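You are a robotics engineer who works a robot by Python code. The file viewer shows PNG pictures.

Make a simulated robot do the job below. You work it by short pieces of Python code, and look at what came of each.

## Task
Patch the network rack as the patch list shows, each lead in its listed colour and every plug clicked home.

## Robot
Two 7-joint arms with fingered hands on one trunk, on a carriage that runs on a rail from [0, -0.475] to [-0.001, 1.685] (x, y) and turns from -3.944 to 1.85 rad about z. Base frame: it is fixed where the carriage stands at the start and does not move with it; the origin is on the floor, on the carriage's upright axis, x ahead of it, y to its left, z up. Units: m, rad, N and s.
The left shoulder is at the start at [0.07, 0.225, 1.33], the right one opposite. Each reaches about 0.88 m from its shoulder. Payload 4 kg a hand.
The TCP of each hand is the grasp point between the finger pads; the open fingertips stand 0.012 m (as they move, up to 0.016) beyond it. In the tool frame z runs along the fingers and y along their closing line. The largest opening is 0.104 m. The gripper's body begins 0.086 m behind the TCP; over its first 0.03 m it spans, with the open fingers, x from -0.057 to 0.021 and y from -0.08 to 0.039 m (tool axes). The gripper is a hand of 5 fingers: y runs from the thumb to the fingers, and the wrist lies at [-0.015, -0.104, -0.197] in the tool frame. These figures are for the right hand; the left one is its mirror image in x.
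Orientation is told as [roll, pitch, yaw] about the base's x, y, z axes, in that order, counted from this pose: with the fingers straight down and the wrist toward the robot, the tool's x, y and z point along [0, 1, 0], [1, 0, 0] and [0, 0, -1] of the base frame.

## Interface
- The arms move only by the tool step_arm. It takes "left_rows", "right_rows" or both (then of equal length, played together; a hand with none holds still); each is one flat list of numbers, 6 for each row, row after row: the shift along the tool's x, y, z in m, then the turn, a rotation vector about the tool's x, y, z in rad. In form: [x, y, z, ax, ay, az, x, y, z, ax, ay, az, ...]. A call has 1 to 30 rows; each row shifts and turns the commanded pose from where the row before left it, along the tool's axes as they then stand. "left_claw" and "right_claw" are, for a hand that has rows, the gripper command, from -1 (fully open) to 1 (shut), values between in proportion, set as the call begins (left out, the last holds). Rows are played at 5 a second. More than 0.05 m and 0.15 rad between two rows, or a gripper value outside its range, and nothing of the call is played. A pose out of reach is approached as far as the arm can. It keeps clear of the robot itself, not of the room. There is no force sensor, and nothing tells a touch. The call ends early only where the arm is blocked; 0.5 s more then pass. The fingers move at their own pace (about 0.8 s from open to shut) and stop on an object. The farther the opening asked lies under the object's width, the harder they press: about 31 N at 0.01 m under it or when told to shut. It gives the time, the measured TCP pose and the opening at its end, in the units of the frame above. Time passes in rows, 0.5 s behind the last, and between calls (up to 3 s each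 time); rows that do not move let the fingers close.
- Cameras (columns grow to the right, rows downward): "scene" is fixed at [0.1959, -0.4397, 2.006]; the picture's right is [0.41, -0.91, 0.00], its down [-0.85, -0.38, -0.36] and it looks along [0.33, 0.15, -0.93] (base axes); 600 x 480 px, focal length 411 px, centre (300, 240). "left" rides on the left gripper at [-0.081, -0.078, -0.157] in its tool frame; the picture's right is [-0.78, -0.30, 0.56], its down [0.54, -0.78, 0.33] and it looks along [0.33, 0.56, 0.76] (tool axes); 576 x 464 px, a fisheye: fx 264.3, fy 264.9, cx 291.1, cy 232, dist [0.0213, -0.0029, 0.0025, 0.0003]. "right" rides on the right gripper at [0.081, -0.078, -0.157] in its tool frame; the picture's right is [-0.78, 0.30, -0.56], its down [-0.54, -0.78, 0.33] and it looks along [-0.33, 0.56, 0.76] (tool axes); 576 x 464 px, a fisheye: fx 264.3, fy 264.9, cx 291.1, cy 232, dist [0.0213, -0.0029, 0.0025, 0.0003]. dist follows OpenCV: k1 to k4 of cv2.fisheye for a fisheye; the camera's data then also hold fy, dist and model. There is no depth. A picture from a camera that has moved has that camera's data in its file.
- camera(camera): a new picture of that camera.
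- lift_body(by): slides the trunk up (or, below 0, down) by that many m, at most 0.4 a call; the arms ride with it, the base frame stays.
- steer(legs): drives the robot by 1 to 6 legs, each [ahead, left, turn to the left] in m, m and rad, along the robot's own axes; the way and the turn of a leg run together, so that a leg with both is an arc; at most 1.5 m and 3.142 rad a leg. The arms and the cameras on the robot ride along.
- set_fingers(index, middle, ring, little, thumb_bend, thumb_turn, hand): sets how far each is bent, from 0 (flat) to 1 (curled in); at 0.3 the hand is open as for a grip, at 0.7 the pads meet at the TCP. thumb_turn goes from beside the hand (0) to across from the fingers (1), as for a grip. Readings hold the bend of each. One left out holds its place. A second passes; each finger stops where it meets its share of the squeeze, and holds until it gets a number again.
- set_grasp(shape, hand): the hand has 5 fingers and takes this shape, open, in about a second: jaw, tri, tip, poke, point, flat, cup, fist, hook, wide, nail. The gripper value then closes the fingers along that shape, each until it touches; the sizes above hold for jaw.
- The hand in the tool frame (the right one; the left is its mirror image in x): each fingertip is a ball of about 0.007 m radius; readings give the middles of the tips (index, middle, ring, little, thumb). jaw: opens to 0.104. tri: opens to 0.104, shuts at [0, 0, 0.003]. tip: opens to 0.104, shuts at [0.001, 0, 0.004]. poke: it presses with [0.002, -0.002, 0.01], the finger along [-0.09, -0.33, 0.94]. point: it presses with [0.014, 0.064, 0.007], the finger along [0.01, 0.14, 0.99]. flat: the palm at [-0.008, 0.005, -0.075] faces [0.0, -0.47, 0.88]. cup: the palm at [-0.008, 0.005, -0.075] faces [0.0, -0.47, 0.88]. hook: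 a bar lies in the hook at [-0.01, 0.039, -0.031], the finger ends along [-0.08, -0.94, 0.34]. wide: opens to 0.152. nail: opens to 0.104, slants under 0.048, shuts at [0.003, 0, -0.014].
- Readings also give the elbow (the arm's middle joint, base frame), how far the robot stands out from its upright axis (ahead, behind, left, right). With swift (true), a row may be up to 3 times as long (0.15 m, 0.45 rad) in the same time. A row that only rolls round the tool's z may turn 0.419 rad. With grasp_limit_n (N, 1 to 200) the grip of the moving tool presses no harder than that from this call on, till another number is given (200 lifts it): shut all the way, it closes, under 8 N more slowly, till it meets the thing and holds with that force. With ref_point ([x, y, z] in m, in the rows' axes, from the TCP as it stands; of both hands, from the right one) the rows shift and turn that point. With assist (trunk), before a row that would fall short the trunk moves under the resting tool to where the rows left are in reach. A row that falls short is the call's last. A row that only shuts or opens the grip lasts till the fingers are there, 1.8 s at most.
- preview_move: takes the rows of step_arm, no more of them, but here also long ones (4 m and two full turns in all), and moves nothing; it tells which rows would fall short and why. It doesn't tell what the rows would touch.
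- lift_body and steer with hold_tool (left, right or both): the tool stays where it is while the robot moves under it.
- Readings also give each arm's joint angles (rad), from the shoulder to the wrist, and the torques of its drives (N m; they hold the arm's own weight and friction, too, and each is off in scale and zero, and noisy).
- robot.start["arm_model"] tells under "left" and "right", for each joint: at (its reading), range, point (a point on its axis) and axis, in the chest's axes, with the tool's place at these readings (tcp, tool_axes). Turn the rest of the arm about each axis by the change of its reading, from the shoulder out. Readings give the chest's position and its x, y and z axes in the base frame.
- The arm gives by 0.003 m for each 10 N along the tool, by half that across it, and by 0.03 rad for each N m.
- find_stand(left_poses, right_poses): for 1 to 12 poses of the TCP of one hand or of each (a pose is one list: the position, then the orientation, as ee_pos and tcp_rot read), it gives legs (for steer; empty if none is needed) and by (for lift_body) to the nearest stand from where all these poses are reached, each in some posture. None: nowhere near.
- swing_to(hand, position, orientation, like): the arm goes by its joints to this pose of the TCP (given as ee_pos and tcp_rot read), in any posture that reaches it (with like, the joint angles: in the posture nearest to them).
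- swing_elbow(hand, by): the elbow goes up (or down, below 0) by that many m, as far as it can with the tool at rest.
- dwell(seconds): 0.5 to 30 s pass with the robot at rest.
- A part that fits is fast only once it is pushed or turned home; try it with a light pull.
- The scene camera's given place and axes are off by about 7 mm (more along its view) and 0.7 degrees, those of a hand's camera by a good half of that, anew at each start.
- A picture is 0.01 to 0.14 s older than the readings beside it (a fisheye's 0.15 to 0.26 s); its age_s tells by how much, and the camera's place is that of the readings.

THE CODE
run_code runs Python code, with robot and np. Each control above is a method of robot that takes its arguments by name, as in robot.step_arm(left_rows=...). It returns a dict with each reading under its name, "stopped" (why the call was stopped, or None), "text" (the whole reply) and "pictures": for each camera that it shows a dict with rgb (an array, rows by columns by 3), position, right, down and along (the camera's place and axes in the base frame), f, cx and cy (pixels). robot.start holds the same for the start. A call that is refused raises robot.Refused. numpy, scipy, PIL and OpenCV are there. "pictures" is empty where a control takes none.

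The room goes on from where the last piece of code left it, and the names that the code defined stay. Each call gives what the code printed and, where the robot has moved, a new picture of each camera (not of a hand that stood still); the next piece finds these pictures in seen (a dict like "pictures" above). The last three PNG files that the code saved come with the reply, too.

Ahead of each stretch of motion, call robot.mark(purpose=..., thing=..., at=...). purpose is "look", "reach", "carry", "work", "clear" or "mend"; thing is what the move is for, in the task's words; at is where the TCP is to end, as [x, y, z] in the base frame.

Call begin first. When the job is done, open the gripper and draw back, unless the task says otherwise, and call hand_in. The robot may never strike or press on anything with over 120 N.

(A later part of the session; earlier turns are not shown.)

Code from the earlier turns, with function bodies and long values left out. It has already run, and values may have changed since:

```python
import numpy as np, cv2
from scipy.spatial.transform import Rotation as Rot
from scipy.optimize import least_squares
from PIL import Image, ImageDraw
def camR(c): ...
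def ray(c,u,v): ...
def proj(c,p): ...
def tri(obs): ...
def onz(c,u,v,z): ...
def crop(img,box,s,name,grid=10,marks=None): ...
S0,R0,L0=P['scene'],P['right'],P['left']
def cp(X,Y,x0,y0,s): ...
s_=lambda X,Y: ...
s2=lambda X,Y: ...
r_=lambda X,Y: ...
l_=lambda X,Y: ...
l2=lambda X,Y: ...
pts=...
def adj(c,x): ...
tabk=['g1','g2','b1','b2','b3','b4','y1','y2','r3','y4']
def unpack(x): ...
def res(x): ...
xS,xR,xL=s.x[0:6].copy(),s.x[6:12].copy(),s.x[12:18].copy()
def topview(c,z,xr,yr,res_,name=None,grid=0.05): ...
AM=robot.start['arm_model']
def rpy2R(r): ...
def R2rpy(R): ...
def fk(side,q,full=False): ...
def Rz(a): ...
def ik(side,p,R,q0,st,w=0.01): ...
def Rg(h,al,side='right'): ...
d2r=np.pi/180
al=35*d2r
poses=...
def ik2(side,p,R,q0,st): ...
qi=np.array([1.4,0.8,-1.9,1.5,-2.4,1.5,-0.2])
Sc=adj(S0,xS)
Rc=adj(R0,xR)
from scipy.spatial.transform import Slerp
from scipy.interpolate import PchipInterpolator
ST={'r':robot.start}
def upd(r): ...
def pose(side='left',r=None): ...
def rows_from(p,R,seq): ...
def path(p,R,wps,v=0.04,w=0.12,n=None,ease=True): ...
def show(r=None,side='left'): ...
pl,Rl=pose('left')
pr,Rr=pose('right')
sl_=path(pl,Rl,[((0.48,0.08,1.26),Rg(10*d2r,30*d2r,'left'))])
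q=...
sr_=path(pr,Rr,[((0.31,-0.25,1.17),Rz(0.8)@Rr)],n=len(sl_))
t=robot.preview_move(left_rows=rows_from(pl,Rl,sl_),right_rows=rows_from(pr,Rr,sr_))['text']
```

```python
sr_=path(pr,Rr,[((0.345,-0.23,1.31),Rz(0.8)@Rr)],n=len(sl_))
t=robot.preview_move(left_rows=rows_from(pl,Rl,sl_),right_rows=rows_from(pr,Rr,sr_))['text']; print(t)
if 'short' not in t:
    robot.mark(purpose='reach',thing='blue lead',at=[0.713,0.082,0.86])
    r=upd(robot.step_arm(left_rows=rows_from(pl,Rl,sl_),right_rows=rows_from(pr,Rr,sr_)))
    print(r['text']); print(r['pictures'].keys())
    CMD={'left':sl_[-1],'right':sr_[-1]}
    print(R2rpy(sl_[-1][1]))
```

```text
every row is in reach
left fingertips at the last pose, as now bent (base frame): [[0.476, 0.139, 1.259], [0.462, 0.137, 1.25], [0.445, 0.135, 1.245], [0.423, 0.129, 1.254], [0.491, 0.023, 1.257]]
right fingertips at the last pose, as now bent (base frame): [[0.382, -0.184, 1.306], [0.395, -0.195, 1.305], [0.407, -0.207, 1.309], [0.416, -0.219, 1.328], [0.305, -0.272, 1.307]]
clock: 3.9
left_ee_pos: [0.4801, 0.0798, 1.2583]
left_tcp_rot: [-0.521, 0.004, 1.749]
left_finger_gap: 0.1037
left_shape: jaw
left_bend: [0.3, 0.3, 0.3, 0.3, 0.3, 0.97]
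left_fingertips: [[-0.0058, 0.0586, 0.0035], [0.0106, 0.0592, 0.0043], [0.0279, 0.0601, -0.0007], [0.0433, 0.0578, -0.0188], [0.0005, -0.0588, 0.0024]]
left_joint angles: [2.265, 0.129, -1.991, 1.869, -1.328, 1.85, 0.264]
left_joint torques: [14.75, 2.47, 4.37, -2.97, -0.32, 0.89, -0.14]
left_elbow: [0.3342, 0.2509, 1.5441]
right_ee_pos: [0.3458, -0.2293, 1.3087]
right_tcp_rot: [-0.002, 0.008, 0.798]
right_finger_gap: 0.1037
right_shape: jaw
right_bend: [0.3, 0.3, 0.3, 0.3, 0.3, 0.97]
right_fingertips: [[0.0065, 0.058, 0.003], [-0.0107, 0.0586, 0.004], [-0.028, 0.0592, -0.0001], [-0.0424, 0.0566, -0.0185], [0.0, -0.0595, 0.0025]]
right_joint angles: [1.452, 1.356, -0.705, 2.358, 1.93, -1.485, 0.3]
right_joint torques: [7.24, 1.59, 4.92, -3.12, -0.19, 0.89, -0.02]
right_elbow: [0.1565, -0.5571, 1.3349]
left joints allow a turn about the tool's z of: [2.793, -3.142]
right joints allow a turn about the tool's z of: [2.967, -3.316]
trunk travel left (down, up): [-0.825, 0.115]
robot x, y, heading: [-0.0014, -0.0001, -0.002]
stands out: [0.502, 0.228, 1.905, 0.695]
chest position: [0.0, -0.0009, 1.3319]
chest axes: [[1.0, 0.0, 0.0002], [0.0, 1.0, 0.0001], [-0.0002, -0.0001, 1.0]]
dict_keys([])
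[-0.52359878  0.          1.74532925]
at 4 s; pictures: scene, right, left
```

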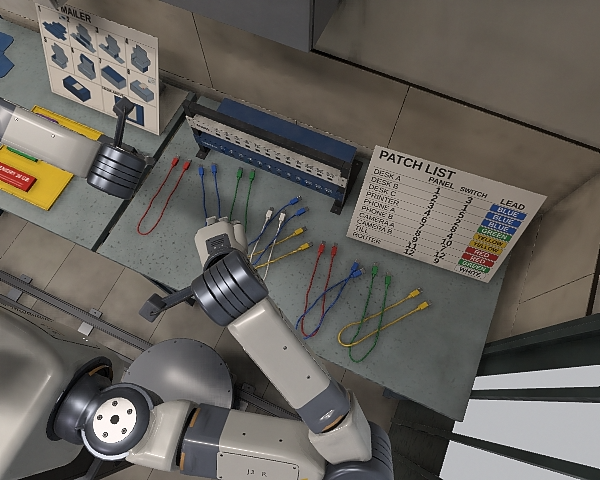

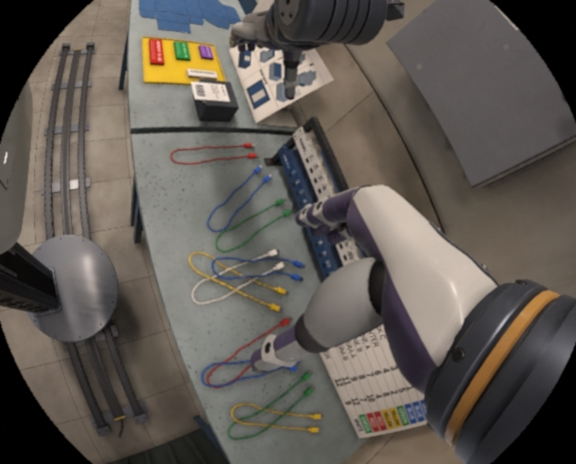

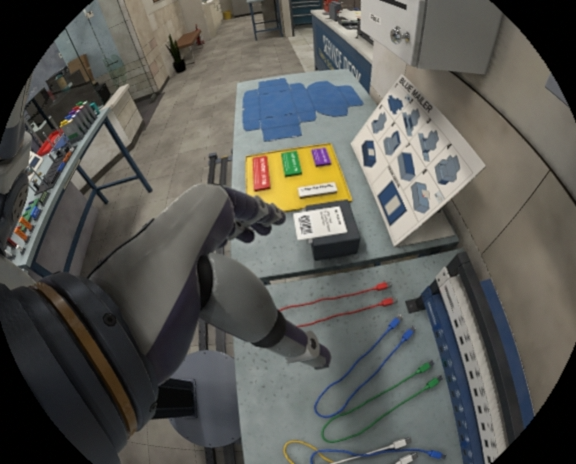

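```python
V1=dict(seen)
qr=np.array(ST['r']['right_joint angles']); T0,A0=fk('right',qr); rg=np.array(AM['right']['range'])
def null_step(side,q,d):
    T,A=fk(side,q); J=np.zeros((6,7))
    for i in range(7):
        q2=q.copy(); q2[i]+=1e-5; T2,A2=fk(side,q2); J[:3,i]=(T2-T)/1e-5; J[3:,i]=Rot.from_matrix(A2@A.T).as_rotvec()/1e-5
    n=np.linalg.svd(J)[2][-1]
    if n@d<0: n=-n
    return n,J
for sg in (1,-1):
    q=qr.copy(); n,_=null_step('right',q,np.ones(7)); n*=sg
    for k in range(120):
        n,J=null_step('right',q,n); q=q+0.03*n
        if (q<rg[:,0]).any() or (q>rg[:,1]).any(): print('limit',q.round(2)); break
        if k%12==0:
            el=fk('right',q,True)[2][3]; print(sg,q.round(2),el.round(2),(Rz(-0.5)@el+[0,-0.3,1.15]).round(2))
p,e=tri([(adj(S0,xS),312,50),(adj(V1['right'],xR),473,185)]); print(p,e)
p,e=tri([(adj(L0,xL),127,148),(adj(V1['right'],xR),388,43)]); print(p,e)
```

```text
1 [ 1.47  1.36 -0.73  2.36  1.93 -1.48  0.3 ] [ 0.16 -0.55  0.01] [-0.13 -0.86  1.16]
1 [ 1.71  1.4  -0.99  2.36  1.96 -1.42  0.27] [ 0.14 -0.56  0.02] [-0.14 -0.86  1.17]
1 [ 1.95  1.42 -1.25  2.36  1.98 -1.38  0.26] [ 0.13 -0.56  0.03] [-0.15 -0.85  1.18]
1 [ 2.19  1.43 -1.51  2.36  1.99 -1.34  0.24] [ 0.12 -0.56  0.04] [-0.16 -0.85  1.19]
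1 [ 2.44  1.43 -1.77  2.36  2.01 -1.31  0.23] [ 0.12 -0.56  0.05] [-0.16 -0.85  1.2 ]
1 [ 2.68  1.41 -2.03  2.36  2.03 -1.27  0.21] [ 0.11 -0.56  0.06] [-0.17 -0.84  1.21]
1 [ 2.92  1.39 -2.29  2.36  2.05 -1.23  0.18] [ 0.1  -0.56  0.07] [-0.18 -0.84  1.22]
limit [ 2.98  1.38 -2.35  2.36  2.06 -1.21  0.17]
-1 [ 1.43  1.35 -0.68  2.36  1.93 -1.49  0.3 ] [ 0.16 -0.55  0.  ] [-0.13 -0.86  1.15]
-1 [ 1.22  1.27 -0.43  2.36  1.89 -1.59  0.34] [ 0.18 -0.55 -0.02] [-0.1  -0.87  1.13]
-1 [ 1.08  1.11 -0.21  2.36  1.84 -1.76  0.39] [ 0.22 -0.53 -0.06] [-0.06 -0.87  1.09]
-1 [ 1.02  0.89 -0.06  2.36  1.77 -1.98  0.44] [ 0.26 -0.49 -0.1 ] [-0.   -0.86  1.05]
limit [ 1.02  0.86 -0.04  2.36  1.76 -2.02  0.45]
[ 0.8178663  -0.19387575  1.3574487 ] [array([-0.6, -0.4]), array([0. , 0.7])]
[5.33452092e-01 4.18918850e-05 1.40001757e+00] [array([-6.3, -8.5]), array([-7.6,  2.5])]
at 4 s; pictures: none, as the robot has not moved
```

```python
for q in [(0.1,0.3,-0.3,1.6,1.7,-0.9,0.3),(-0.1,0.3,-0.2,1.7,1.7,-0.9,0.3),(0.0,0.25,-0.1,1.8,1.7,-1.2,0.3),(-0.2,0.3,-0.2,1.9,1.7,-1.0,0.3)]:
    T,A,pp=fk('right',np.array(q),True)
    W=lambda p:(Rz(-0.5)@p+[0,-0.3,1.15]).round(2)
    print(q,'chest',T.round(2),R2rpy(A).round(2),'el',pp[3].round(2),'| world el',W(pp[3]),'wr',W(pp[5]),'tcp',W(T),'cam',W(T+A@[0.081,-0.078,-0.157]))
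```

```text
(0.1, 0.3, -0.3, 1.6, 1.7, -0.9, 0.3) chest [ 0.48 -0.02 -0.34] [1.56 0.2  0.25] el [ 0.12 -0.32 -0.32] | world el [-0.05 -0.64  0.83] wr [ 0.27 -0.71  0.82] tcp [ 0.42 -0.55  0.81] cam [ 0.32 -0.68  0.91]
(-0.1, 0.3, -0.2, 1.7, 1.7, -0.9, 0.3) chest [ 0.44 -0.04 -0.36] [1.61 0.27 0.19] el [ 0.06 -0.32 -0.33] | world el [-0.1  -0.61  0.82] wr [ 0.2  -0.7   0.79] tcp [ 0.36 -0.55  0.79] cam [ 0.26 -0.68  0.88]
(0.0, 0.25, -0.1, 1.8, 1.7, -1.2, 0.3) chest [ 0.42 -0.04 -0.28] [1.58 0.08 0.41] el [ 0.09 -0.31 -0.33] | world el [-0.07 -0.61  0.82] wr [ 0.23 -0.73  0.86] tcp [ 0.35 -0.54  0.87] cam [ 0.27 -0.69  0.96]
(-0.2, 0.3, -0.2, 1.9, 1.7, -1.0, 0.3) chest [ 0.37 -0.02 -0.32] [1.63 0.18 0.35] el [ 0.02 -0.32 -0.32] | world el [-0.13 -0.59  0.83] wr [ 0.18 -0.67  0.83] tcp [ 0.32 -0.49  0.83] cam [ 0.23 -0.64  0.92]
at 4 s; pictures: none, as the robot has not moved
```

```python
for q in [(-0.2,0.3,-0.2,1.1,1.7,-0.6,0.3),(-0.3,0.3,-0.2,1.2,1.7,-0.4,0.3),(-0.5,0.3,-0.2,1.6,1.7,-0.6,0.3),(-0.6,0.35,-0.3,1.9,1.5,-0.6,0.3),(-0.7,0.4,-0.2,2.2,1.0,-0.8,0.3),(-0.7,0.4,-0.2,2.2,0.3,-0.8,0.3)]:
    T,A,pp=fk('right',np.array(q),True)
    print(q,'chest',T.round(2),R2rpy(A).round(2),'el',pp[3].round(2),'| world el',W(pp[3]),'wr',W(pp[5]),'tcp',W(T),'cam',W(T+A@[0.081,-0.078,-0.157]))
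```

```text
(-0.2, 0.3, -0.2, 1.1, 1.7, -0.6, 0.3) chest [ 0.37 -0.16 -0.66] [ 1.24  0.83 -0.46] el [ 0.02 -0.32 -0.32] | world el [-0.13 -0.59  0.83] wr [ 0.07 -0.7   0.6 ] tcp [ 0.25 -0.62  0.49] cam [ 0.17 -0.72  0.64]
(-0.3, 0.3, -0.2, 1.2, 1.7, -0.4, 0.3) chest [ 0.36 -0.18 -0.66] [ 1.15  0.74 -0.65] el [-0.01 -0.32 -0.32] | world el [-0.16 -0.58  0.83] wr [ 0.05 -0.68  0.61] tcp [ 0.23 -0.63  0.49] cam [ 0.14 -0.71  0.64]
(-0.5, 0.3, -0.2, 1.6, 1.7, -0.6, 0.3) chest [ 0.31 -0.08 -0.54] [ 1.5   0.71 -0.18] el [-0.07 -0.32 -0.3 ] | world el [-0.21 -0.55  0.85] wr [ 0.04 -0.62  0.68] tcp [ 0.23 -0.52  0.61] cam [ 0.13 -0.64  0.73]
(-0.6, 0.35, -0.3, 1.9, 1.5, -0.6, 0.3) chest [ 0.26 -0.02 -0.46] [1.45 0.5  0.02] el [-0.1  -0.34 -0.28] | world el [-0.25 -0.55  0.87] wr [ 0.05 -0.58  0.75] tcp [ 0.22 -0.44  0.69] cam [ 0.13 -0.56  0.81]
(-0.7, 0.4, -0.2, 2.2, 1.0, -0.8, 0.3) chest [ 0.22 -0.06 -0.44] [0.98 0.25 0.15] el [-0.12 -0.35 -0.25] | world el [-0.27 -0.55  0.9 ] wr [ 0.04 -0.59  0.83] tcp [ 0.17 -0.46  0.71] cam [ 0.11 -0.52  0.88]
(-0.7, 0.4, -0.2, 2.2, 0.3, -0.8, 0.3) chest [ 0.25 -0.15 -0.51] [0.3  0.07 0.14] el [-0.12 -0.35 -0.25] | world el [-0.27 -0.55  0.9 ] wr [ 0.04 -0.59  0.83] tcp [ 0.15 -0.55  0.64] cam [ 0.1  -0.5   0.82]
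at 4 s; pictures: none, as the robot has not moved
```

```python
pp=fk('right',qr,True)[2]
for st in [(-0.25,-0.75,1.13),(-0.27,-0.85,1.13),(-0.3,-0.95,1.13),(-0.27,-0.85,1.08),(-0.22,-0.7,1.1)]:
    out=[]
    for p,h in poses:
        q,e,m,el=ik2('left',p,Rg(h*d2r,al,'left'),qi,st)
        out.append('%.2f/%.1f'%(m if e<0.02 else -1, q[3]))
    print(st,out,'right elbow',(Rz(st[1])@pp[3]+[0,st[0],st[2]]).round(2),'wrist',(Rz(st[1])@pp[5]+[0,st[0],st[2]]).round(2))
```

```text
(-0.25, -0.75, 1.13) ['0.40/1.8', '0.56/1.7', '0.23/1.8', '0.25/2.0', '0.18/2.3', '0.35/2.0', '0.11/0.8', '0.39/1.1', '0.50/1.9', '0.19/1.6', '0.42/1.9', '0.12/1.6'] right elbow [-0.26 -0.76  1.13] wrist [-0.01 -0.67  1.3 ]
(-0.27, -0.85, 1.13) ['0.35/1.7', '0.51/1.7', '0.58/1.8', '0.37/2.1', '0.09/2.4', '0.28/2.1', '0.15/1.1', '0.37/1.3', '0.41/1.9', '0.11/1.8', '0.34/1.9', '0.01/1.8'] right elbow [-0.31 -0.75  1.13] wrist [-0.05 -0.69  1.3 ]
(-0.3, -0.95, 1.13) ['0.33/1.6', '0.46/1.7', '0.52/1.8', '0.28/2.1', '0.01/2.5', '0.18/2.2', '0.17/1.4', '0.34/1.6', '0.30/1.9', '0.02/1.9', '0.20/1.9', '-1.00/1.9'] right elbow [-0.36 -0.75  1.13] wrist [-0.09 -0.71  1.3 ]
(-0.27, -0.85, 1.08) ['0.30/1.8', '0.42/1.8', '0.50/1.9', '0.37/2.1', '0.03/2.5', '0.25/2.1', '0.13/1.2', '0.35/1.4', '0.36/1.9', '0.05/1.8', '0.31/1.9', '0.00/1.7'] right elbow [-0.31 -0.75  1.08] wrist [-0.05 -0.69  1.25]
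(-0.22, -0.7, 1.1) ['0.46/1.9', '0.51/1.8', '0.15/1.7', '0.33/2.0', '0.24/2.3', '0.38/1.8', '0.04/0.4', '0.24/0.8', '0.49/1.9', '0.20/1.5', '0.43/1.9', '0.15/1.5'] right elbow [-0.24 -0.74  1.1 ] wrist [ 0.02 -0.64  1.27]
at 4 s; pictures: none, as the robot has not moved
```

```python
robot.mark(purpose='reach',thing='blue lead',at=[0.713,0.082,0.86])
a=0.72; dy=0.225
r=upd(robot.steer(legs=[[0,0,-a],[dy*np.sin(a),-dy*np.cos(a),0]])); print(r['robot x, y, heading'],r['right_elbow'])
r=upd(robot.lift_body(by=-0.18))
r=upd(robot.set_grasp(shape='tip',hand='left')); print(r['text'])
```

```text
[0.0006, -0.2226, -0.72] [-0.2474, -0.7437, 1.3373]
clock: 11.7
left_ee_pos: [0.4152, -0.4779, 1.078]
left_tcp_rot: [-0.521, 0.003, 1.029]
left_finger_gap: 0.0988
left_shape: tip
left_bend: [0.31, 0.9, 0.93, 0.92, 0.33, 0.97]
left_fingertips: [[0.0006, 0.0577, 0.0035], [0.0095, -0.0045, -0.0434], [0.0249, -0.0081, -0.0509], [0.0358, -0.0096, -0.0557], [0.0005, -0.0588, 0.0024]]
left_joint angles: [2.267, 0.129, -1.991, 1.869, -1.328, 1.85, 0.262]
left_joint torques: [14.2, 2.46, 4.15, -3.17, -0.35, 0.84, -0.1]
left_elbow: [0.4192, -0.2553, 1.3653]
right_ee_pos: [0.1104, -0.6232, 1.1283]
right_tcp_rot: [0.002, 0.003, 0.08]
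right_finger_gap: 0.1037
right_shape: jaw
right_bend: [0.3, 0.3, 0.3, 0.3, 0.3, 0.97]
right_fingertips: [[0.0065, 0.058, 0.003], [-0.0107, 0.0586, 0.004], [-0.028, 0.0592, -0.0001], [-0.0424, 0.0566, -0.0185], [0.0, -0.0595, 0.0025]]
right_joint angles: [1.447, 1.358, -0.7, 2.36, 1.93, -1.48, 0.302]
right_joint torques: [7.52, 1.66, 4.85, -3.28, -0.22, 0.82, -0.03]
right_elbow: [-0.2444, -0.7433, 1.1574]
trunk travel left (down, up): [-0.647, 0.293]
robot x, y, heading: [0.0006, -0.2227, -0.72]
stands out: [0.502, 1.496, 1.686, 0.628]
chest position: [-0.0002, -0.2236, 1.1521]
chest axes: [[0.7537, -0.6572, 0.0], [0.6572, 0.7537, 0.0], [0.0, 0.0, 1.0]]
at 12 s; pictures: scene, right, left
```

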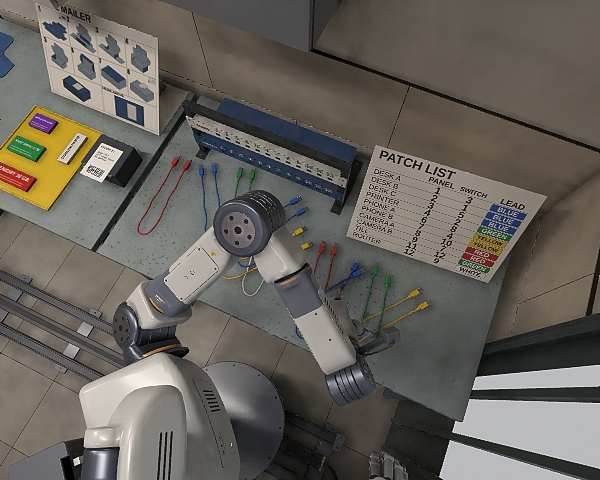

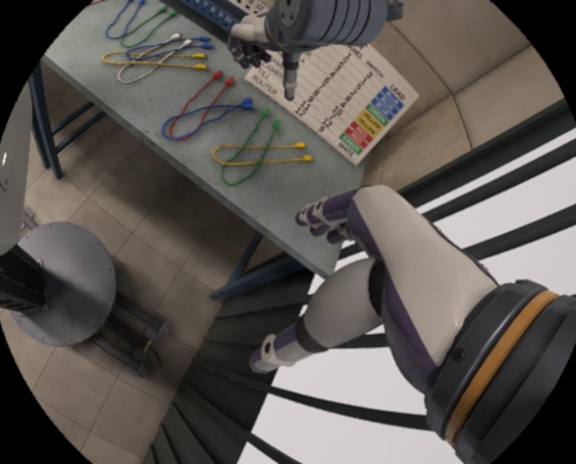

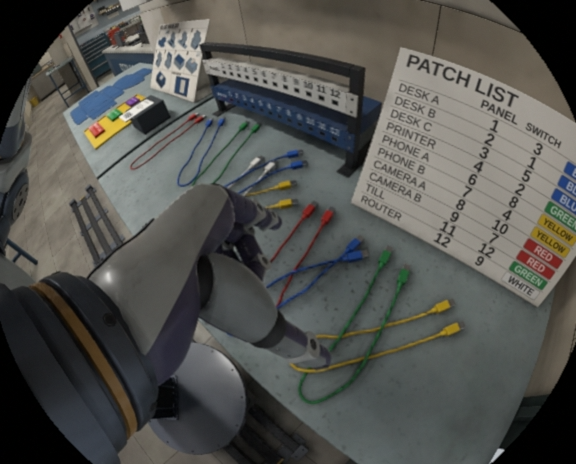

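```python
V2=dict(seen)
crop(V2['left']['rgb'],(290,190,480,350),6,'a.png')
crop(V2['right']['rgb'],(210,0,410,130),6,'b.png')
crop(V2['left']['rgb'],(180,30,400,220),5,'c.png')
```

```text
at 12 s; pictures: a.png, b.png, c.png
```

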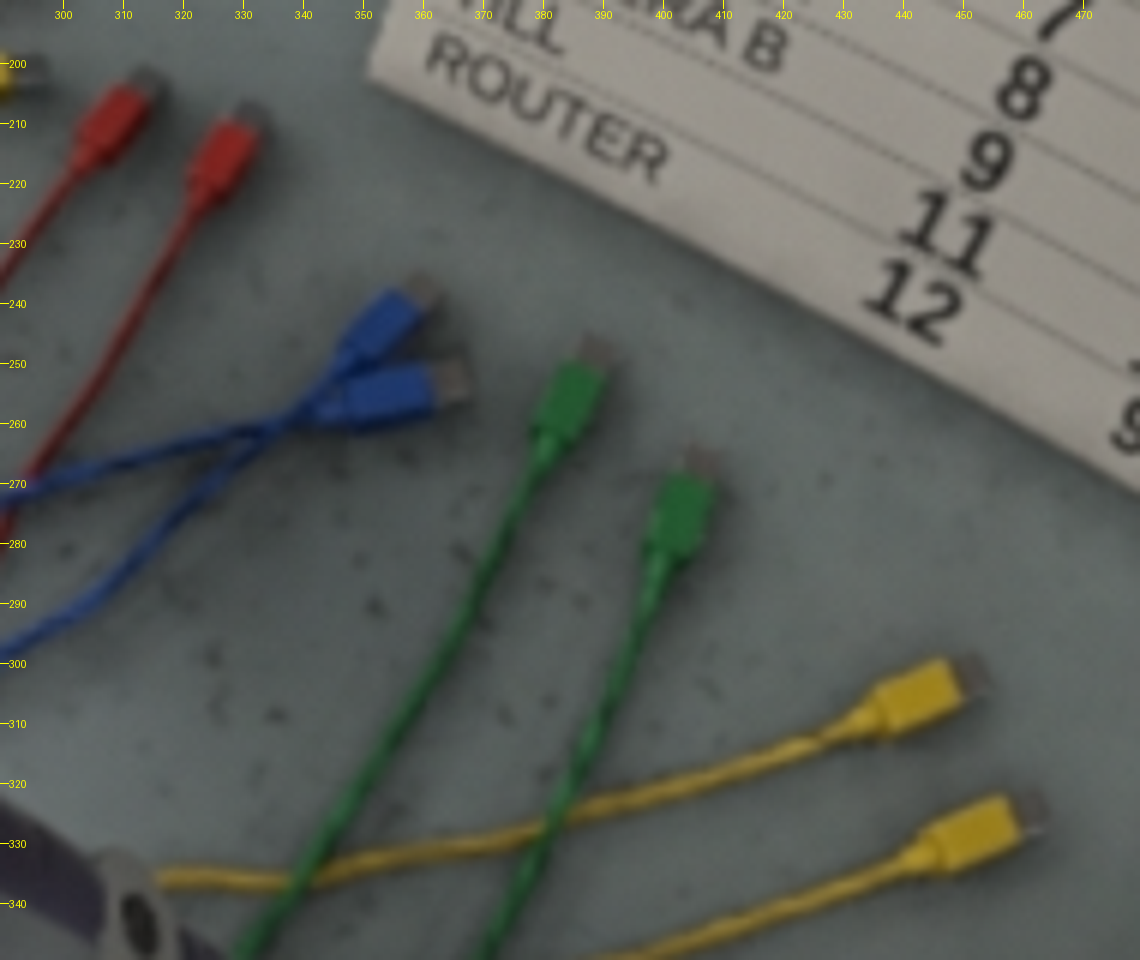

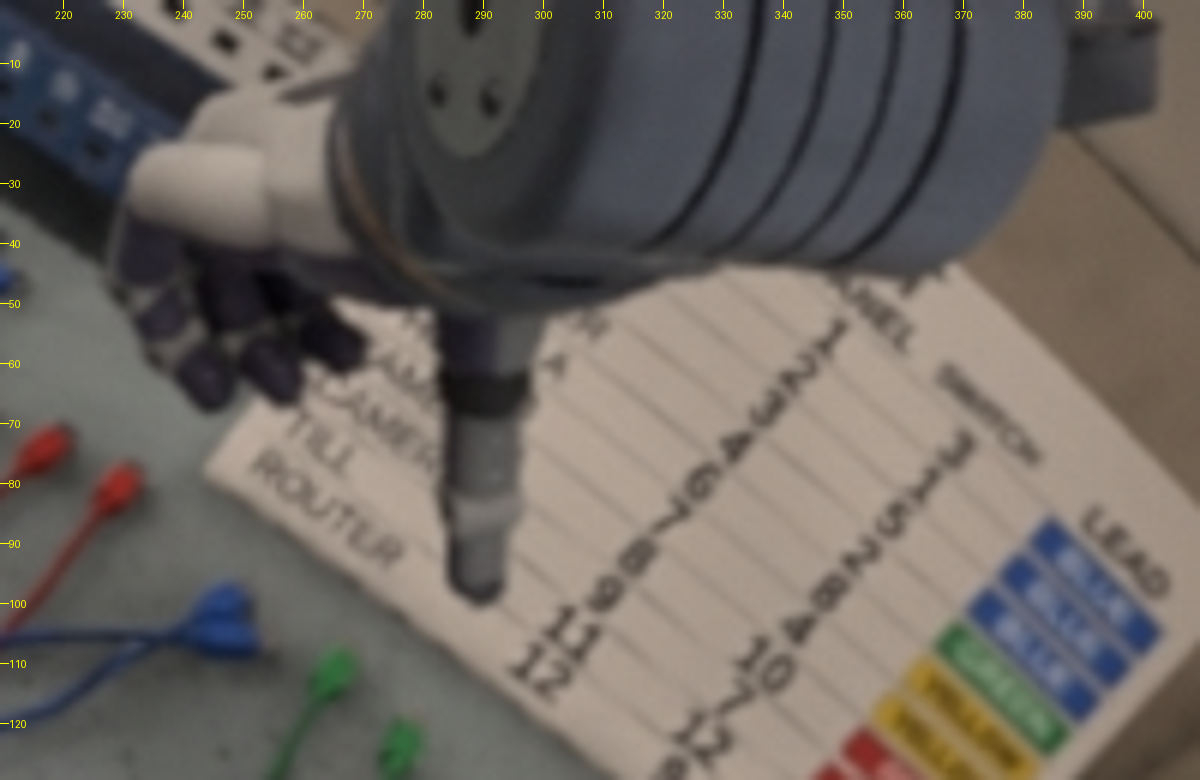

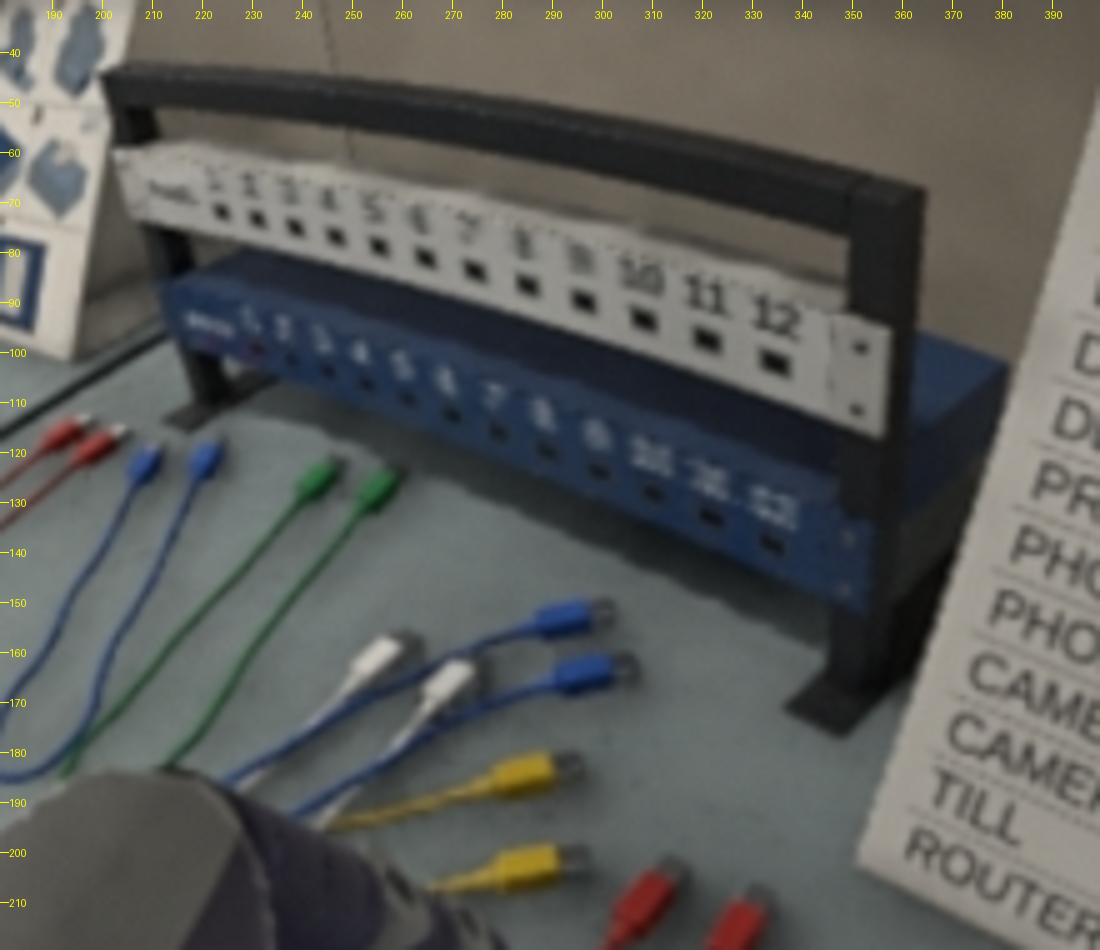

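```python
AL=37*d2r
def G(h,al=None): return Rg(h*d2r,AL if al is None else al*d2r,'left')
def gv(gap): return float(np.clip(1-gap/0.052,-1,1))
VIEWS=[]
def snap(tag=None):
    c=robot.camera(camera='left')['pictures']['left']; c['tag']=tag; c['tips']=np.array(ST['r']['left_fingertips']); c['pose']=pose(); VIEWS.append(c); return c
def go(wps,claw=None,v=0.045,w=0.13,n=None,pre=False,tail=0,base=None,ease=True,**kw):
    p,R=base or pose()
    seq=path(p,R,wps,v,w,n,ease); seq+= [seq[-1]]*tail
    rows=rows_from(p,R,seq)
    if pre:
        t=robot.preview_move(left_rows=rows)['text']
        if 'every row is in reach' not in t: print(t); raise RuntimeError('reach')
    if claw is not None: kw['left_claw']=claw
    r=upd(robot.step_arm(left_rows=rows,**kw)); CMD['left']=seq[-1]
    p2,R2=pose()
    print('  rows',len(seq),'err mm',((p2-seq[-1][0])*1000).round(1),'mrad',(Rot.from_matrix(R2@seq[-1][1].T).as_rotvec()*1000).round(0),'gap',r['left_finger_gap'],'q',np.round(r['left_joint angles'],2),'t',r['clock'])
    return r
robot.mark(purpose='reach',thing='blue lead',at=[0.713,0.082,0.86])
go([((0.61,-0.19,0.97),G(-8))],claw=gv(0.032),pre=True)
c=snap('way1'); print({k:v for k,v in c.items() if k not in('rgb',)}); print(ST['r']['text'])
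crop(c['rgb'],(200,60,576,400),3,'a.png',grid=20)
```

```text
rows 10 err mm [-1.5  0.  -2.4] mrad [1. 3. 3.] gap 0.0292 q [ 2.24  1.02 -2.5   2.26 -1.97  1.86  0.34] t 14.2
{'position': array([ 0.5692, -0.2643,  1.1438]), 'right': array([ 0.9061, -0.4227,  0.0186]), 'down': array([-0.333 , -0.7395, -0.5851]), 'along': array([ 0.2611,  0.524 , -0.8108]), 'f': 264.3, 'cx': 291.1, 'cy': 232.0, 'fy': 264.9, 'dist': array([ 0.0213, -0.0029,  0.0025,  0.0003]), 'model': 'fisheye', 'age_s': 0.211, 'tag': 'way1', 'tips': array([[ 0.    ,  0.0228,  0.0042],
       [ 0.0085, -0.0026, -0.0465],
       [ 0.0258, -0.0073, -0.0547],
       [ 0.036 , -0.0096, -0.0622],
       [ 0.0002, -0.0223,  0.0029]]), 'pose': (array([ 0.6085, -0.19  ,  0.9676]), array([[-0.79274236,  0.13637001,  0.5941067 ],
       [ 0.10973105,  0.99065747, -0.08097454],
       [-0.59959874,  0.001     , -0.80030016]]))}
clock: 14.2
left_ee_pos: [0.6085, -0.19, 0.9676]
left_tcp_rot: [-0.643, -0.001, 1.434]
left_finger_gap: 0.0292
left_shape: tip
left_bend: [0.57, 0.93, 0.95, 0.96, 0.59, 1.0]
left_fingertips: [[0.0, 0.0228, 0.0042], [0.0085, -0.0026, -0.0465], [0.0258, -0.0073, -0.0547], [0.036, -0.0096, -0.0622], [0.0002, -0.0223, 0.0029]]
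left_joint angles: [2.243, 1.021, -2.496, 2.257, -1.974, 1.861, 0.339]
left_joint torques: [10.81, -5.8, 4.5, -0.65, -0.3, 0.96, -0.05]
left_elbow: [0.5056, 0.0083, 1.2546]
right_ee_pos: [0.1102, -0.6234, 1.128]
right_tcp_rot: [0.002, 0.001, 0.08]
right_finger_gap: 0.1037
right_shape: jaw
right_bend: [0.3, 0.3, 0.3, 0.3, 0.3, 0.97]
right_fingertips: [[0.0065, 0.058, 0.003], [-0.0107, 0.0586, 0.004], [-0.028, 0.0592, -0.0001], [-0.0424, 0.0566, -0.0185], [0.0, -0.0595, 0.0025]]
right_joint angles: [1.443, 1.361, -0.7, 2.361, 1.93, -1.477, 0.3]
right_joint torques: [7.42, 1.33, 4.71, -3.19, -0.22, 0.71, -0.02]
right_elbow: [-0.2484, -0.7434, 1.1563]
left joints allow a turn about the tool's z of: [0.873, -4.014]
trunk travel left (down, up): [-0.647, 0.293]
robot x, y, heading: [0.0006, -0.2227, -0.72]
stands out: [0.463, 1.496, 1.686, 0.629]
chest position: [0.0003, -0.2243, 1.1542]
chest axes: [[0.7537, -0.6573, -0.0001], [0.6573, 0.7537, 0.0004], [-0.0002, -0.0003, 1.0]]
at 14 s; pictures: scene, left, a.png
```

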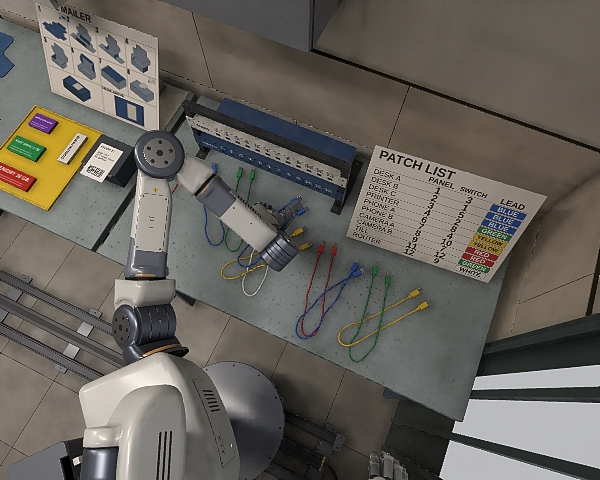

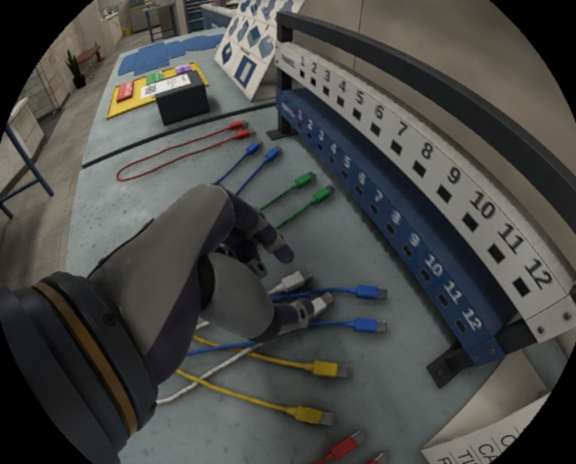

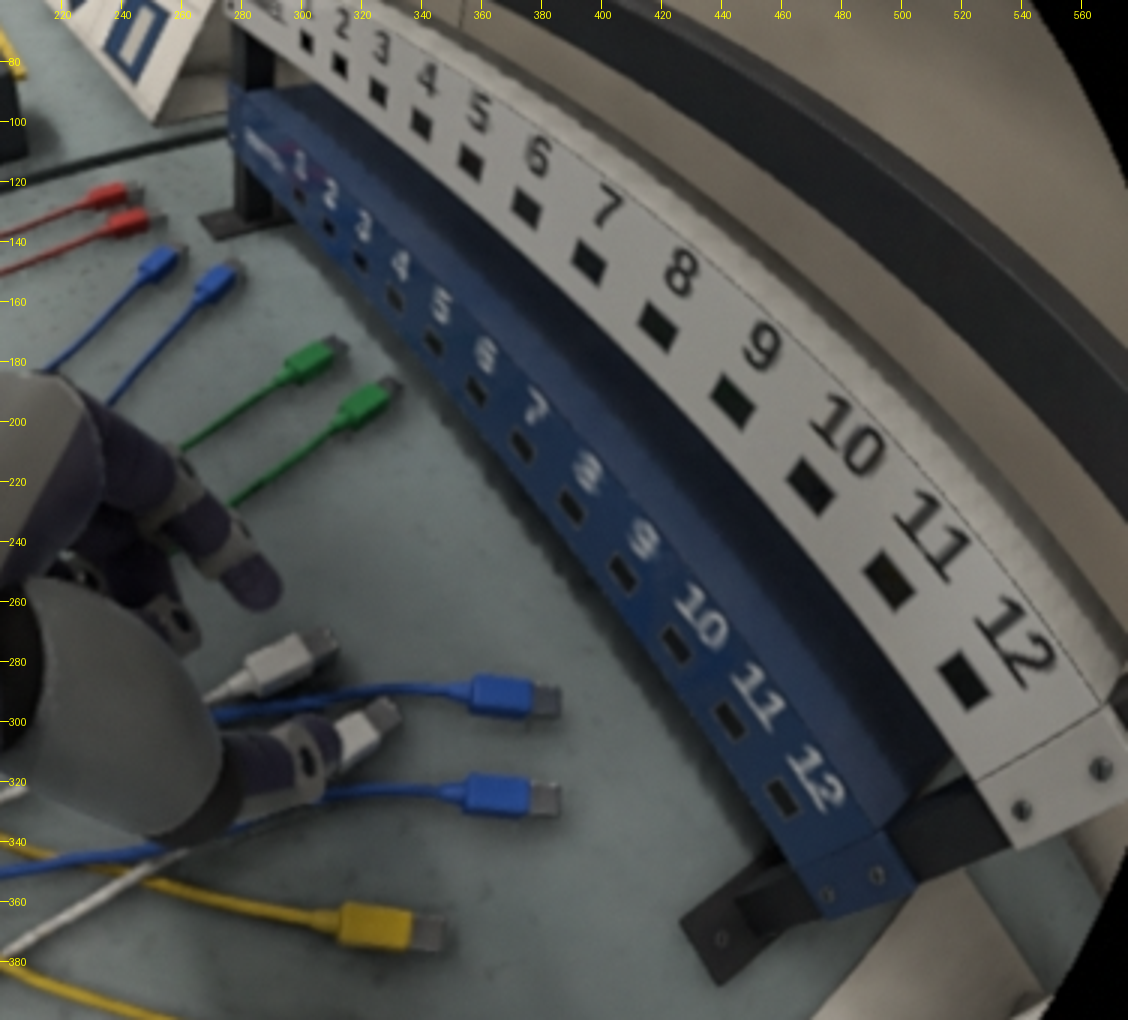

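```python
def avgsnap(n=4,tag=None):
    cs=[robot.camera(camera='left')['pictures']['left'] for i in range(n)]
    c=dict(cs[-1]); c['rgb']=np.mean([np.asarray(a['rgb'],float) for a in cs],0); c['tag']=tag; c['tips']=np.array(ST['r']['left_fingertips']); c['pose']=pose()
    c['spread']=np.std([np.asarray(a['rgb'],float) for a in cs],0).mean()
    return c
c=avgsnap(4,'way1'); print(c['spread'],c['position'],robot.camera(camera='left').get('clock')); VIEWS[-1]=c
crop(c['rgb'],(270,260,400,385),9,'a.png')
def rect(c,o,u,v,ur,vr,res_):
    us=np.arange(ur[0],ur[1]+1e-9,res_); vs=np.arange(vr[1],vr[0]-1e-9,-res_)
    U,V=np.meshgrid(us,vs); Pw=np.array(o)+U[...,None]*np.array(u)+V[...,None]*np.array(v)
    uv=proj(c,Pw).astype(np.float32)
    return cv2.remap(np.asarray(c['rgb']).astype(np.float32),uv[...,0],uv[...,1],cv2.INTER_CUBIC),U,V,uv
im,_,_,_=rect(adj(c,xL),(0.751,0,0),(0,-1,0),(0,0,1),(-0.15,0.36),(0.88,1.06),0.0004)
Image.fromarray(np.clip(im*1.4,0,255).astype(np.uint8)).save('b.png')
```

```text
2.912731677443082 [ 0.5692 -0.2643  1.1438] None
at 14 s; pictures: a.png, b.png
```

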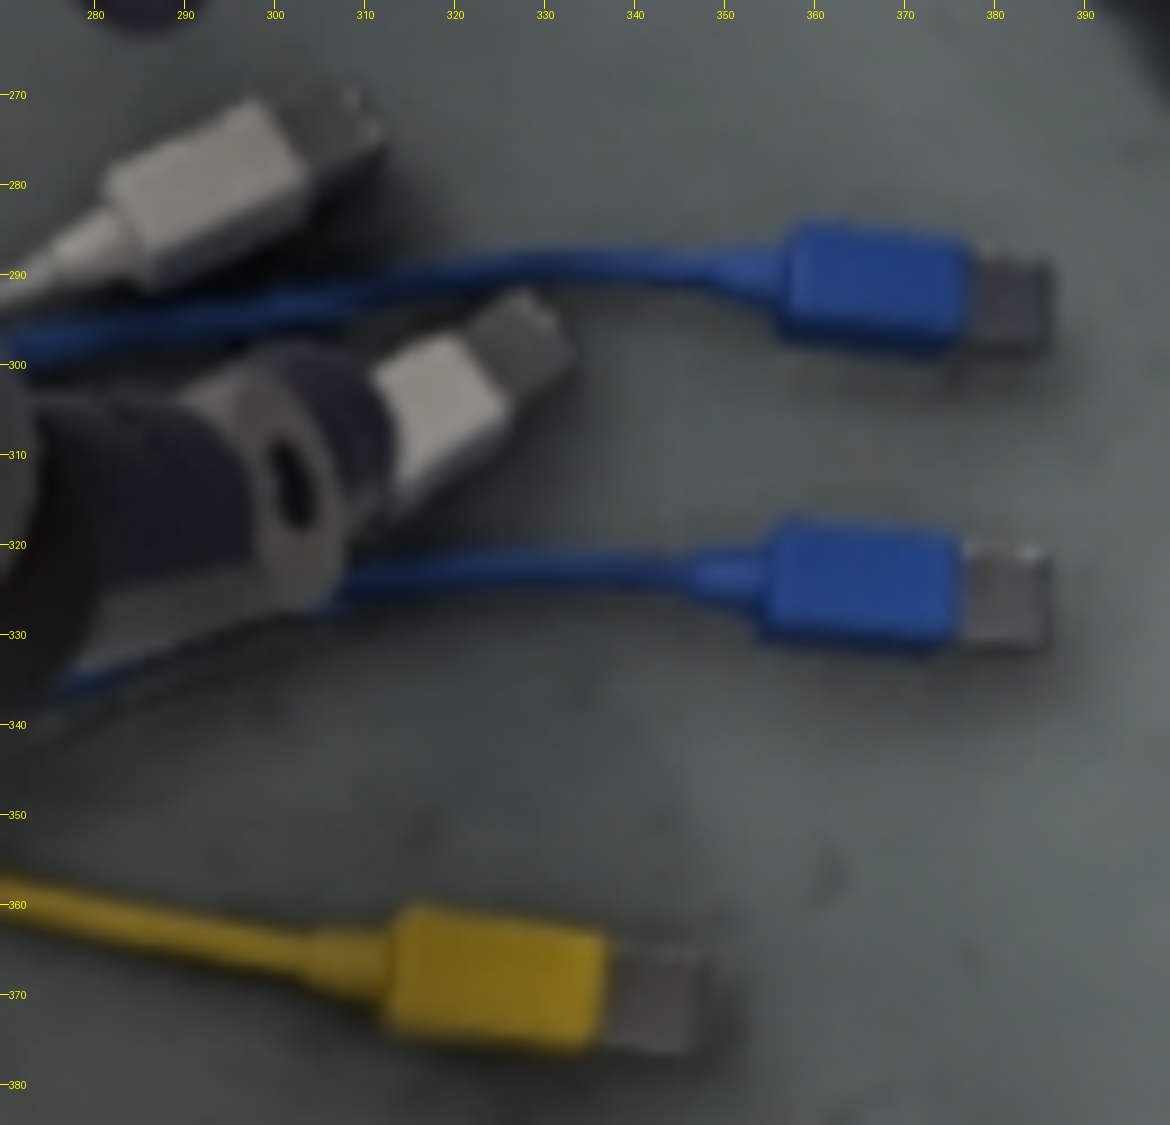

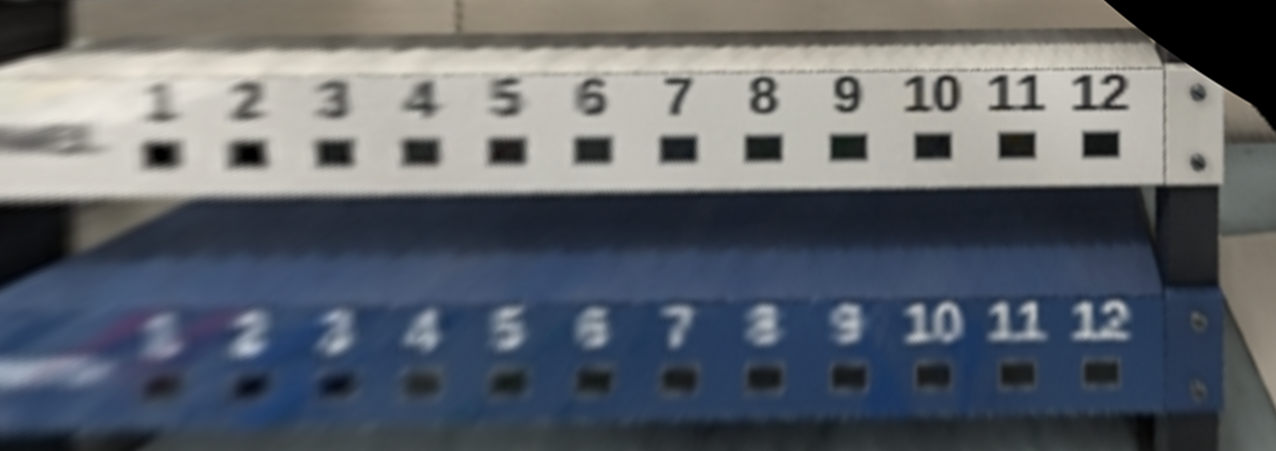

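```python
W1=VIEWS[-1]
NAMES=['P%d'%i for i in range(1,13)]+['S%d'%i for i in range(1,13)]
def portpos(rk,k):
    px,py,pz,yaw,pitch,dz,dx=rk
    u=np.array([np.sin(yaw),-np.cos(yaw),0]); n=np.array([np.cos(yaw),np.sin(yaw),0])
    return np.array([px,py,pz])+u*pitch*(int(k[1:])-6.5)+((np.array([0,0,-dz])+n*dx) if k[0]=='S' else 0)
OBS=[]  # (camtype, view, name, u, v, sigma)
for k in ['P1','P6','P12','S1','S12']:
    for c,u,v in pts[k]: OBS.append(('S' if c is S0 else 'R' if c is R0 else 'L',c,k,u,v,0.5))
for k,(X,Y) in {'P1':(306,40),'P6':(526,210),'P12':(964,680),'S1':(299,195),'S12':(783,798)}.items(): OBS.append(('L',W1,k,*cp(X,Y,200,60,3),0.5))
for k,(X,Y) in {'P1':(222,211),'P6':(426,257),'P12':(774,364),'S12':(772,545),'S6':(452,415)}.items(): OBS.append(('L',V2['left'],k,*cp(X,Y,180,30,5),0.5))
TAB=[]
for k in tabk:
    for c,u,v in pts[k]: TAB.append(('S' if c is S0 else 'R' if c is R0 else 'L',c,k,u,v,0.6))
for k,(X,Y) in {'b1':(157,265),'b2':(214,285),'g1':(310,360),'g2':(364,402),'b3':(502,696),'b4':(497,795),'y1':(376,926)}.items(): TAB.append(('L',W1,k,*cp(X,Y,200,60,3),0.6))
for k,(X,Y) in {'b1':(145,465),'b2':(205,460),'g1':(316,479),'g2':(376,489),'b3':(562,617),'b4':(582,673),'y1':(523,774),'y2':(527,866),'r3':(647,900)}.items(): TAB.append(('L',V2['left'],k,*cp(X,Y,180,30,5),0.6))
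TAB.append(('L',V2['left'],'y4',*cp(975,833,290,190,6),0.6))
def wadj(c,x):
    c2=dict(c); R=camR(c)@Rot.from_rotvec(x[3:6]).as_matrix().T
    c2['position']=np.array(c['position'])+x[:3]; c2['right'],c2['down'],c2['along']=R; return c2
def bundle(OBS,TAB,TIPS=[],sp=0.0005,sr=0.0015,verbose=True):
    global xS,xR,xL,RK,ZB
    views=[]
    for o in OBS+TAB:
        if o[0]!='S' and not any(o[1] is v for v in views): views.append(o[1])
    vi={id(v):i for i,v in enumerate(views)}
    tk=sorted({o[2] for o in TAB}); ti={k:i for i,k in enumerate(tk)}
    t0=[onz(adj(o[1],{'S':xS,'R':xR,'L':xL}[o[0]]),o[3],o[4],ZB)[:2] for k in tk for o in [[o for o in TAB if o[2]==k][-1]]]
    x0=np.r_[xS,xR,xL,RK,ZB,np.ravel(t0),np.zeros(6*len(views))]; nv=26+2*len(tk)
    groups={}
    for o in OBS+TAB: groups.setdefault(id(o[1]),[]).append(o)
    def f(x):
        r=[]; m={'S':x[0:6],'R':x[6:12],'L':x[12:18]}
        for g in groups.values():
            c=g[0][1]; cc=adj(c,m[g[0][0]])
            if id(c) in vi: cc=wadj(cc,x[nv+6*vi[id(c)]:nv+6*vi[id(c)]+6])
            Pw=np.array([portpos(x[18:25],o[2]) if o[2] in NAMES else np.r_[x[26+2*ti[o[2]]:28+2*ti[o[2]]],x[25]] for o in g])
            r.append(((proj(cc,Pw)-[o[3:5] for o in g])/np.array([o[5] for o in g])[:,None]).ravel())
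        r.append(np.r_[x[0:3]/0.006,x[3:6]/0.008,x[6:9]/0.003,x[9:12]/0.005,x[12:15]/0.003,x[15:18]/0.005,x[24]/0.001])
        r.append((x[nv:].reshape(-1,6)/np.array([sp]*3+[sr]*3)).ravel())
        return np.concatenate(r)
    s=least_squares(f,x0,loss='soft_l1',f_scale=2.,x_scale=0.001)
    x=s.x; xS,xR,xL,RK,ZB=x[0:6].copy(),x[6:12].copy(),x[12:18].copy(),x[18:25].copy(),x[25]
    sd=np.sqrt(np.diag(np.linalg.pinv(s.jac.T@s.jac)))
    if verbose:
        print('cost',round(s.cost,1),len(s.fun)); print('xL',(xL*1000).round(1),(sd[12:18]*1000).round(1)); print('RK',RK.round(4),(sd[18:25]*1000).round(1),'ZB',round(ZB,4),round(sd[25]*1000,1))
        print((x[nv:].reshape(-1,6)*1000).round(1))
    return {k:x[26+2*i:28+2*i] for k,i in ti.items()},s
RK=np.array([0.742,-0.116,1.01,0,0.032,0.087,0]); ZB=0.858
TP,s=bundle(OBS,TAB); print({k:v.round(4) for k,v in TP.items()})
```

```text
cost 20.3 181
xL [ 1.7  2.4 -1.5 -1.8 -4.4  3.4] [1.5 1.6 2.4 2.1 2.3 3. ]
RK [ 0.7391 -0.1212  1.0135  0.0054  0.0311  0.0849  0.    ] [1.7 1.3 2.7 3.8 0.1 0.8 0.6] ZB 0.8676 3.1
[[-0.  -0.   0.   0.3  0.1 -0.4]
 [-0.   0.1 -0.1 -0.3  0.2  1.3]
 [ 0.1 -0.  -0.1  0.7  0.2 -2.7]
 [-0.1 -0.   0.2  0.1 -0.6  1.3]]
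{'b1': array([0.676, 0.105]), 'b2': array([0.6989, 0.0723]), 'b3': array([ 0.7043, -0.202 ]), 'b4': array([ 0.6812, -0.2349]), 'g1': array([ 0.7194, -0.0068]), 'g2': array([ 0.73  , -0.0446]), 'r3': array([ 0.5991, -0.3377]), 'y1': array([ 0.6196, -0.2562]), 'y2': array([ 0.5838, -0.2911]), 'y4': array([ 0.5616, -0.6617])}
at 14 s; pictures: none, as the robot has not moved
```

```python
def rectshow(c,o,u,v,ur,vr,res_,name,gain=1.3,grid=0.01,marks=None):
    im,U,V,uv=rect(c,o,u,v,ur,vr,res_)
    I=Image.fromarray(np.clip(im*gain,0,255).astype(np.uint8)); d=ImageDraw.Draw(I)
    for x in np.arange(np.ceil(ur[0]/grid-1e-6)*grid,ur[1],grid):
        r=(x-ur[0])/res_; d.line([(r,0),(r,8)],fill=(255,255,0)); d.text((r-10,10),'%d'%round(x*1000),fill=(255,255,0))
    for y in np.arange(np.ceil(vr[0]/grid-1e-6)*grid,vr[1],grid):
        r=(vr[1]-y)/res_; d.line([(0,r),(8,r)],fill=(255,255,0)); d.text((10,r-5),'%d'%round(y*1000),fill=(255,255,0))
    if marks is not None:
        for m in marks:
            X=(m[0]-ur[0])/res_;Y=(vr[1]-m[1])/res_
            d.line([(X-5,Y),(X+5,Y)],fill=(255,0,255)); d.line([(X,Y-5),(X,Y+5)],fill=(255,0,255))
    if name: I.save(name)
    return I
p2=np.array([0.4152,-0.4779,1.078]); R2=rpy2R([-0.521,0.003,1.029])
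cr=adj(V2['right'],xR); print(R2.T@(cr['position']-p2))
ims=[rectshow(cr,p2+R2[:,0]*x,R2[:,1],-R2[:,2],(-0.08,0.08),(-0.03,0.12),0.0003,None,gain=2,marks=[m]) for x,m in [(0.038,(-0.0096,0.0557)),(0.025,(-0.008,0.051))]]
def hcat(ims,name):
    w=sum(i.width for i in ims);h=max(i.height for i in ims); I=Image.new('RGB',(w,h)); x=0
    for i in ims: I.paste(i,(x,0)); x+=i.width
    I.save(name)
hcat(ims,'a.png')
# housing of the left camera in the start scene picture and in the second one
ims=[]
for sc,lc in [(S0,L0),(V1['scene'],V1['left'])]:
    Sc=adj(sc,xS); Rc=camR(lc); print(Rc@(Sc['position']-lc['position']))
    uv=proj(Sc,lc['position']); b=(int(uv[0])-30,int(uv[1])-30,int(uv[0])+30,int(uv[1])+30)
    box=[lc['position']+Rc.T@np.array([a,b_,c_]) for a in(-.018,.018) for b_ in(-.018,.018) for c_ in(0,-.03)]
    crop(sc['rgb'],b,10,'t.png',marks=proj(Sc,np.array(box+[lc['position']]))); ims.append(Image.open('t.png').copy())
hcat(ims,'b.png')
import os; os.remove('t.png')
```

```text
[ 0.15445937 -0.26512672 -0.32791783]
[-0.05949887 -0.26736114 -0.57006065]
[-0.28089081  0.09859832 -0.7077903 ]
at 14 s; pictures: a.png, b.png
```

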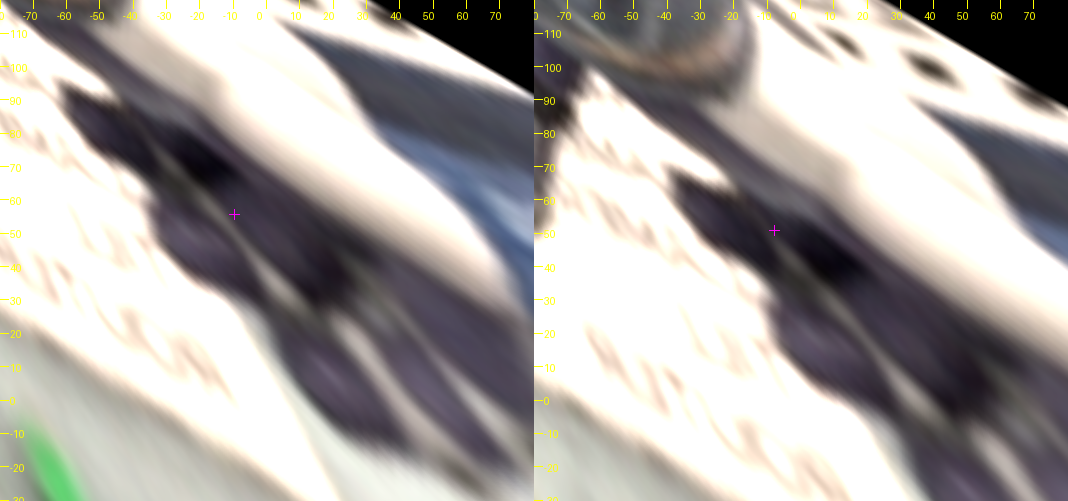

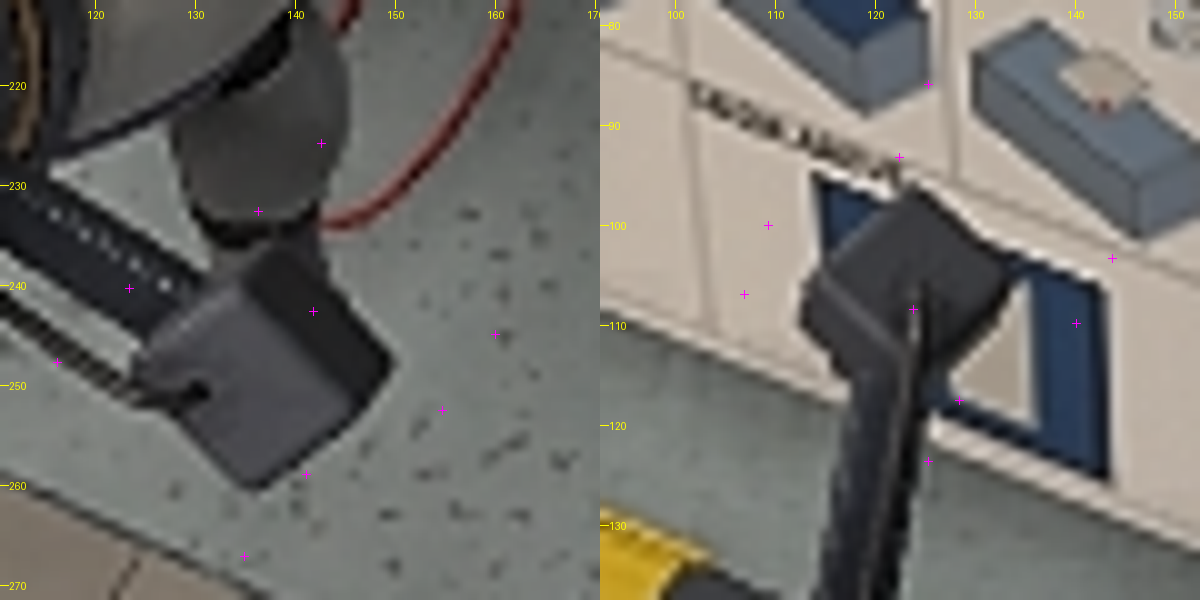

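```python
AL=40*d2r
go([((0.655,-0.03,0.955),G(18)),((0.685,0.064,0.93),G(30))],pre=True)
c=avgsnap(4,'hov1'); VIEWS.append(c)
crop(c['rgb'],(230,200,400,370),7,'a.png')
```

```text
left hand would fall short: row 4 (row 4: joint 3, 6 at its end (1 is at the shoulder); short by 0.043 m and 0.122 rad; another posture of the arm reaches the last pose; with assist the robot looks for a place from which the rows are in reach)
left fingertips at the last pose, as now bent (base frame): [[0.677, 0.085, 0.929], [0.656, 0.042, 0.962], [0.643, 0.03, 0.958], [0.632, 0.022, 0.956], [0.7, 0.045, 0.93]]
Traceback (most recent call last):
  File "code21", line 3, in <module>
    go([((0.655,-0.03,0.955),G(18)),((0.685,0.064,0.93),G(30))],pre=True)
    ~~^^^^^^^^^^^^^^^^^^^^^^^^^^^^^^^^^^^^^^^^^^^^^^^^^^^^^^^^^^^^^^^^^^^
  File "code17", line 14, in go
    if 'every row is in reach' not in t: print(t); raise RuntimeError('reach')
                                                   ^^^^^^^^^^^^^^^^^^^^^^^^^^^
RuntimeError: reach
at 14 s; pictures: scene
```

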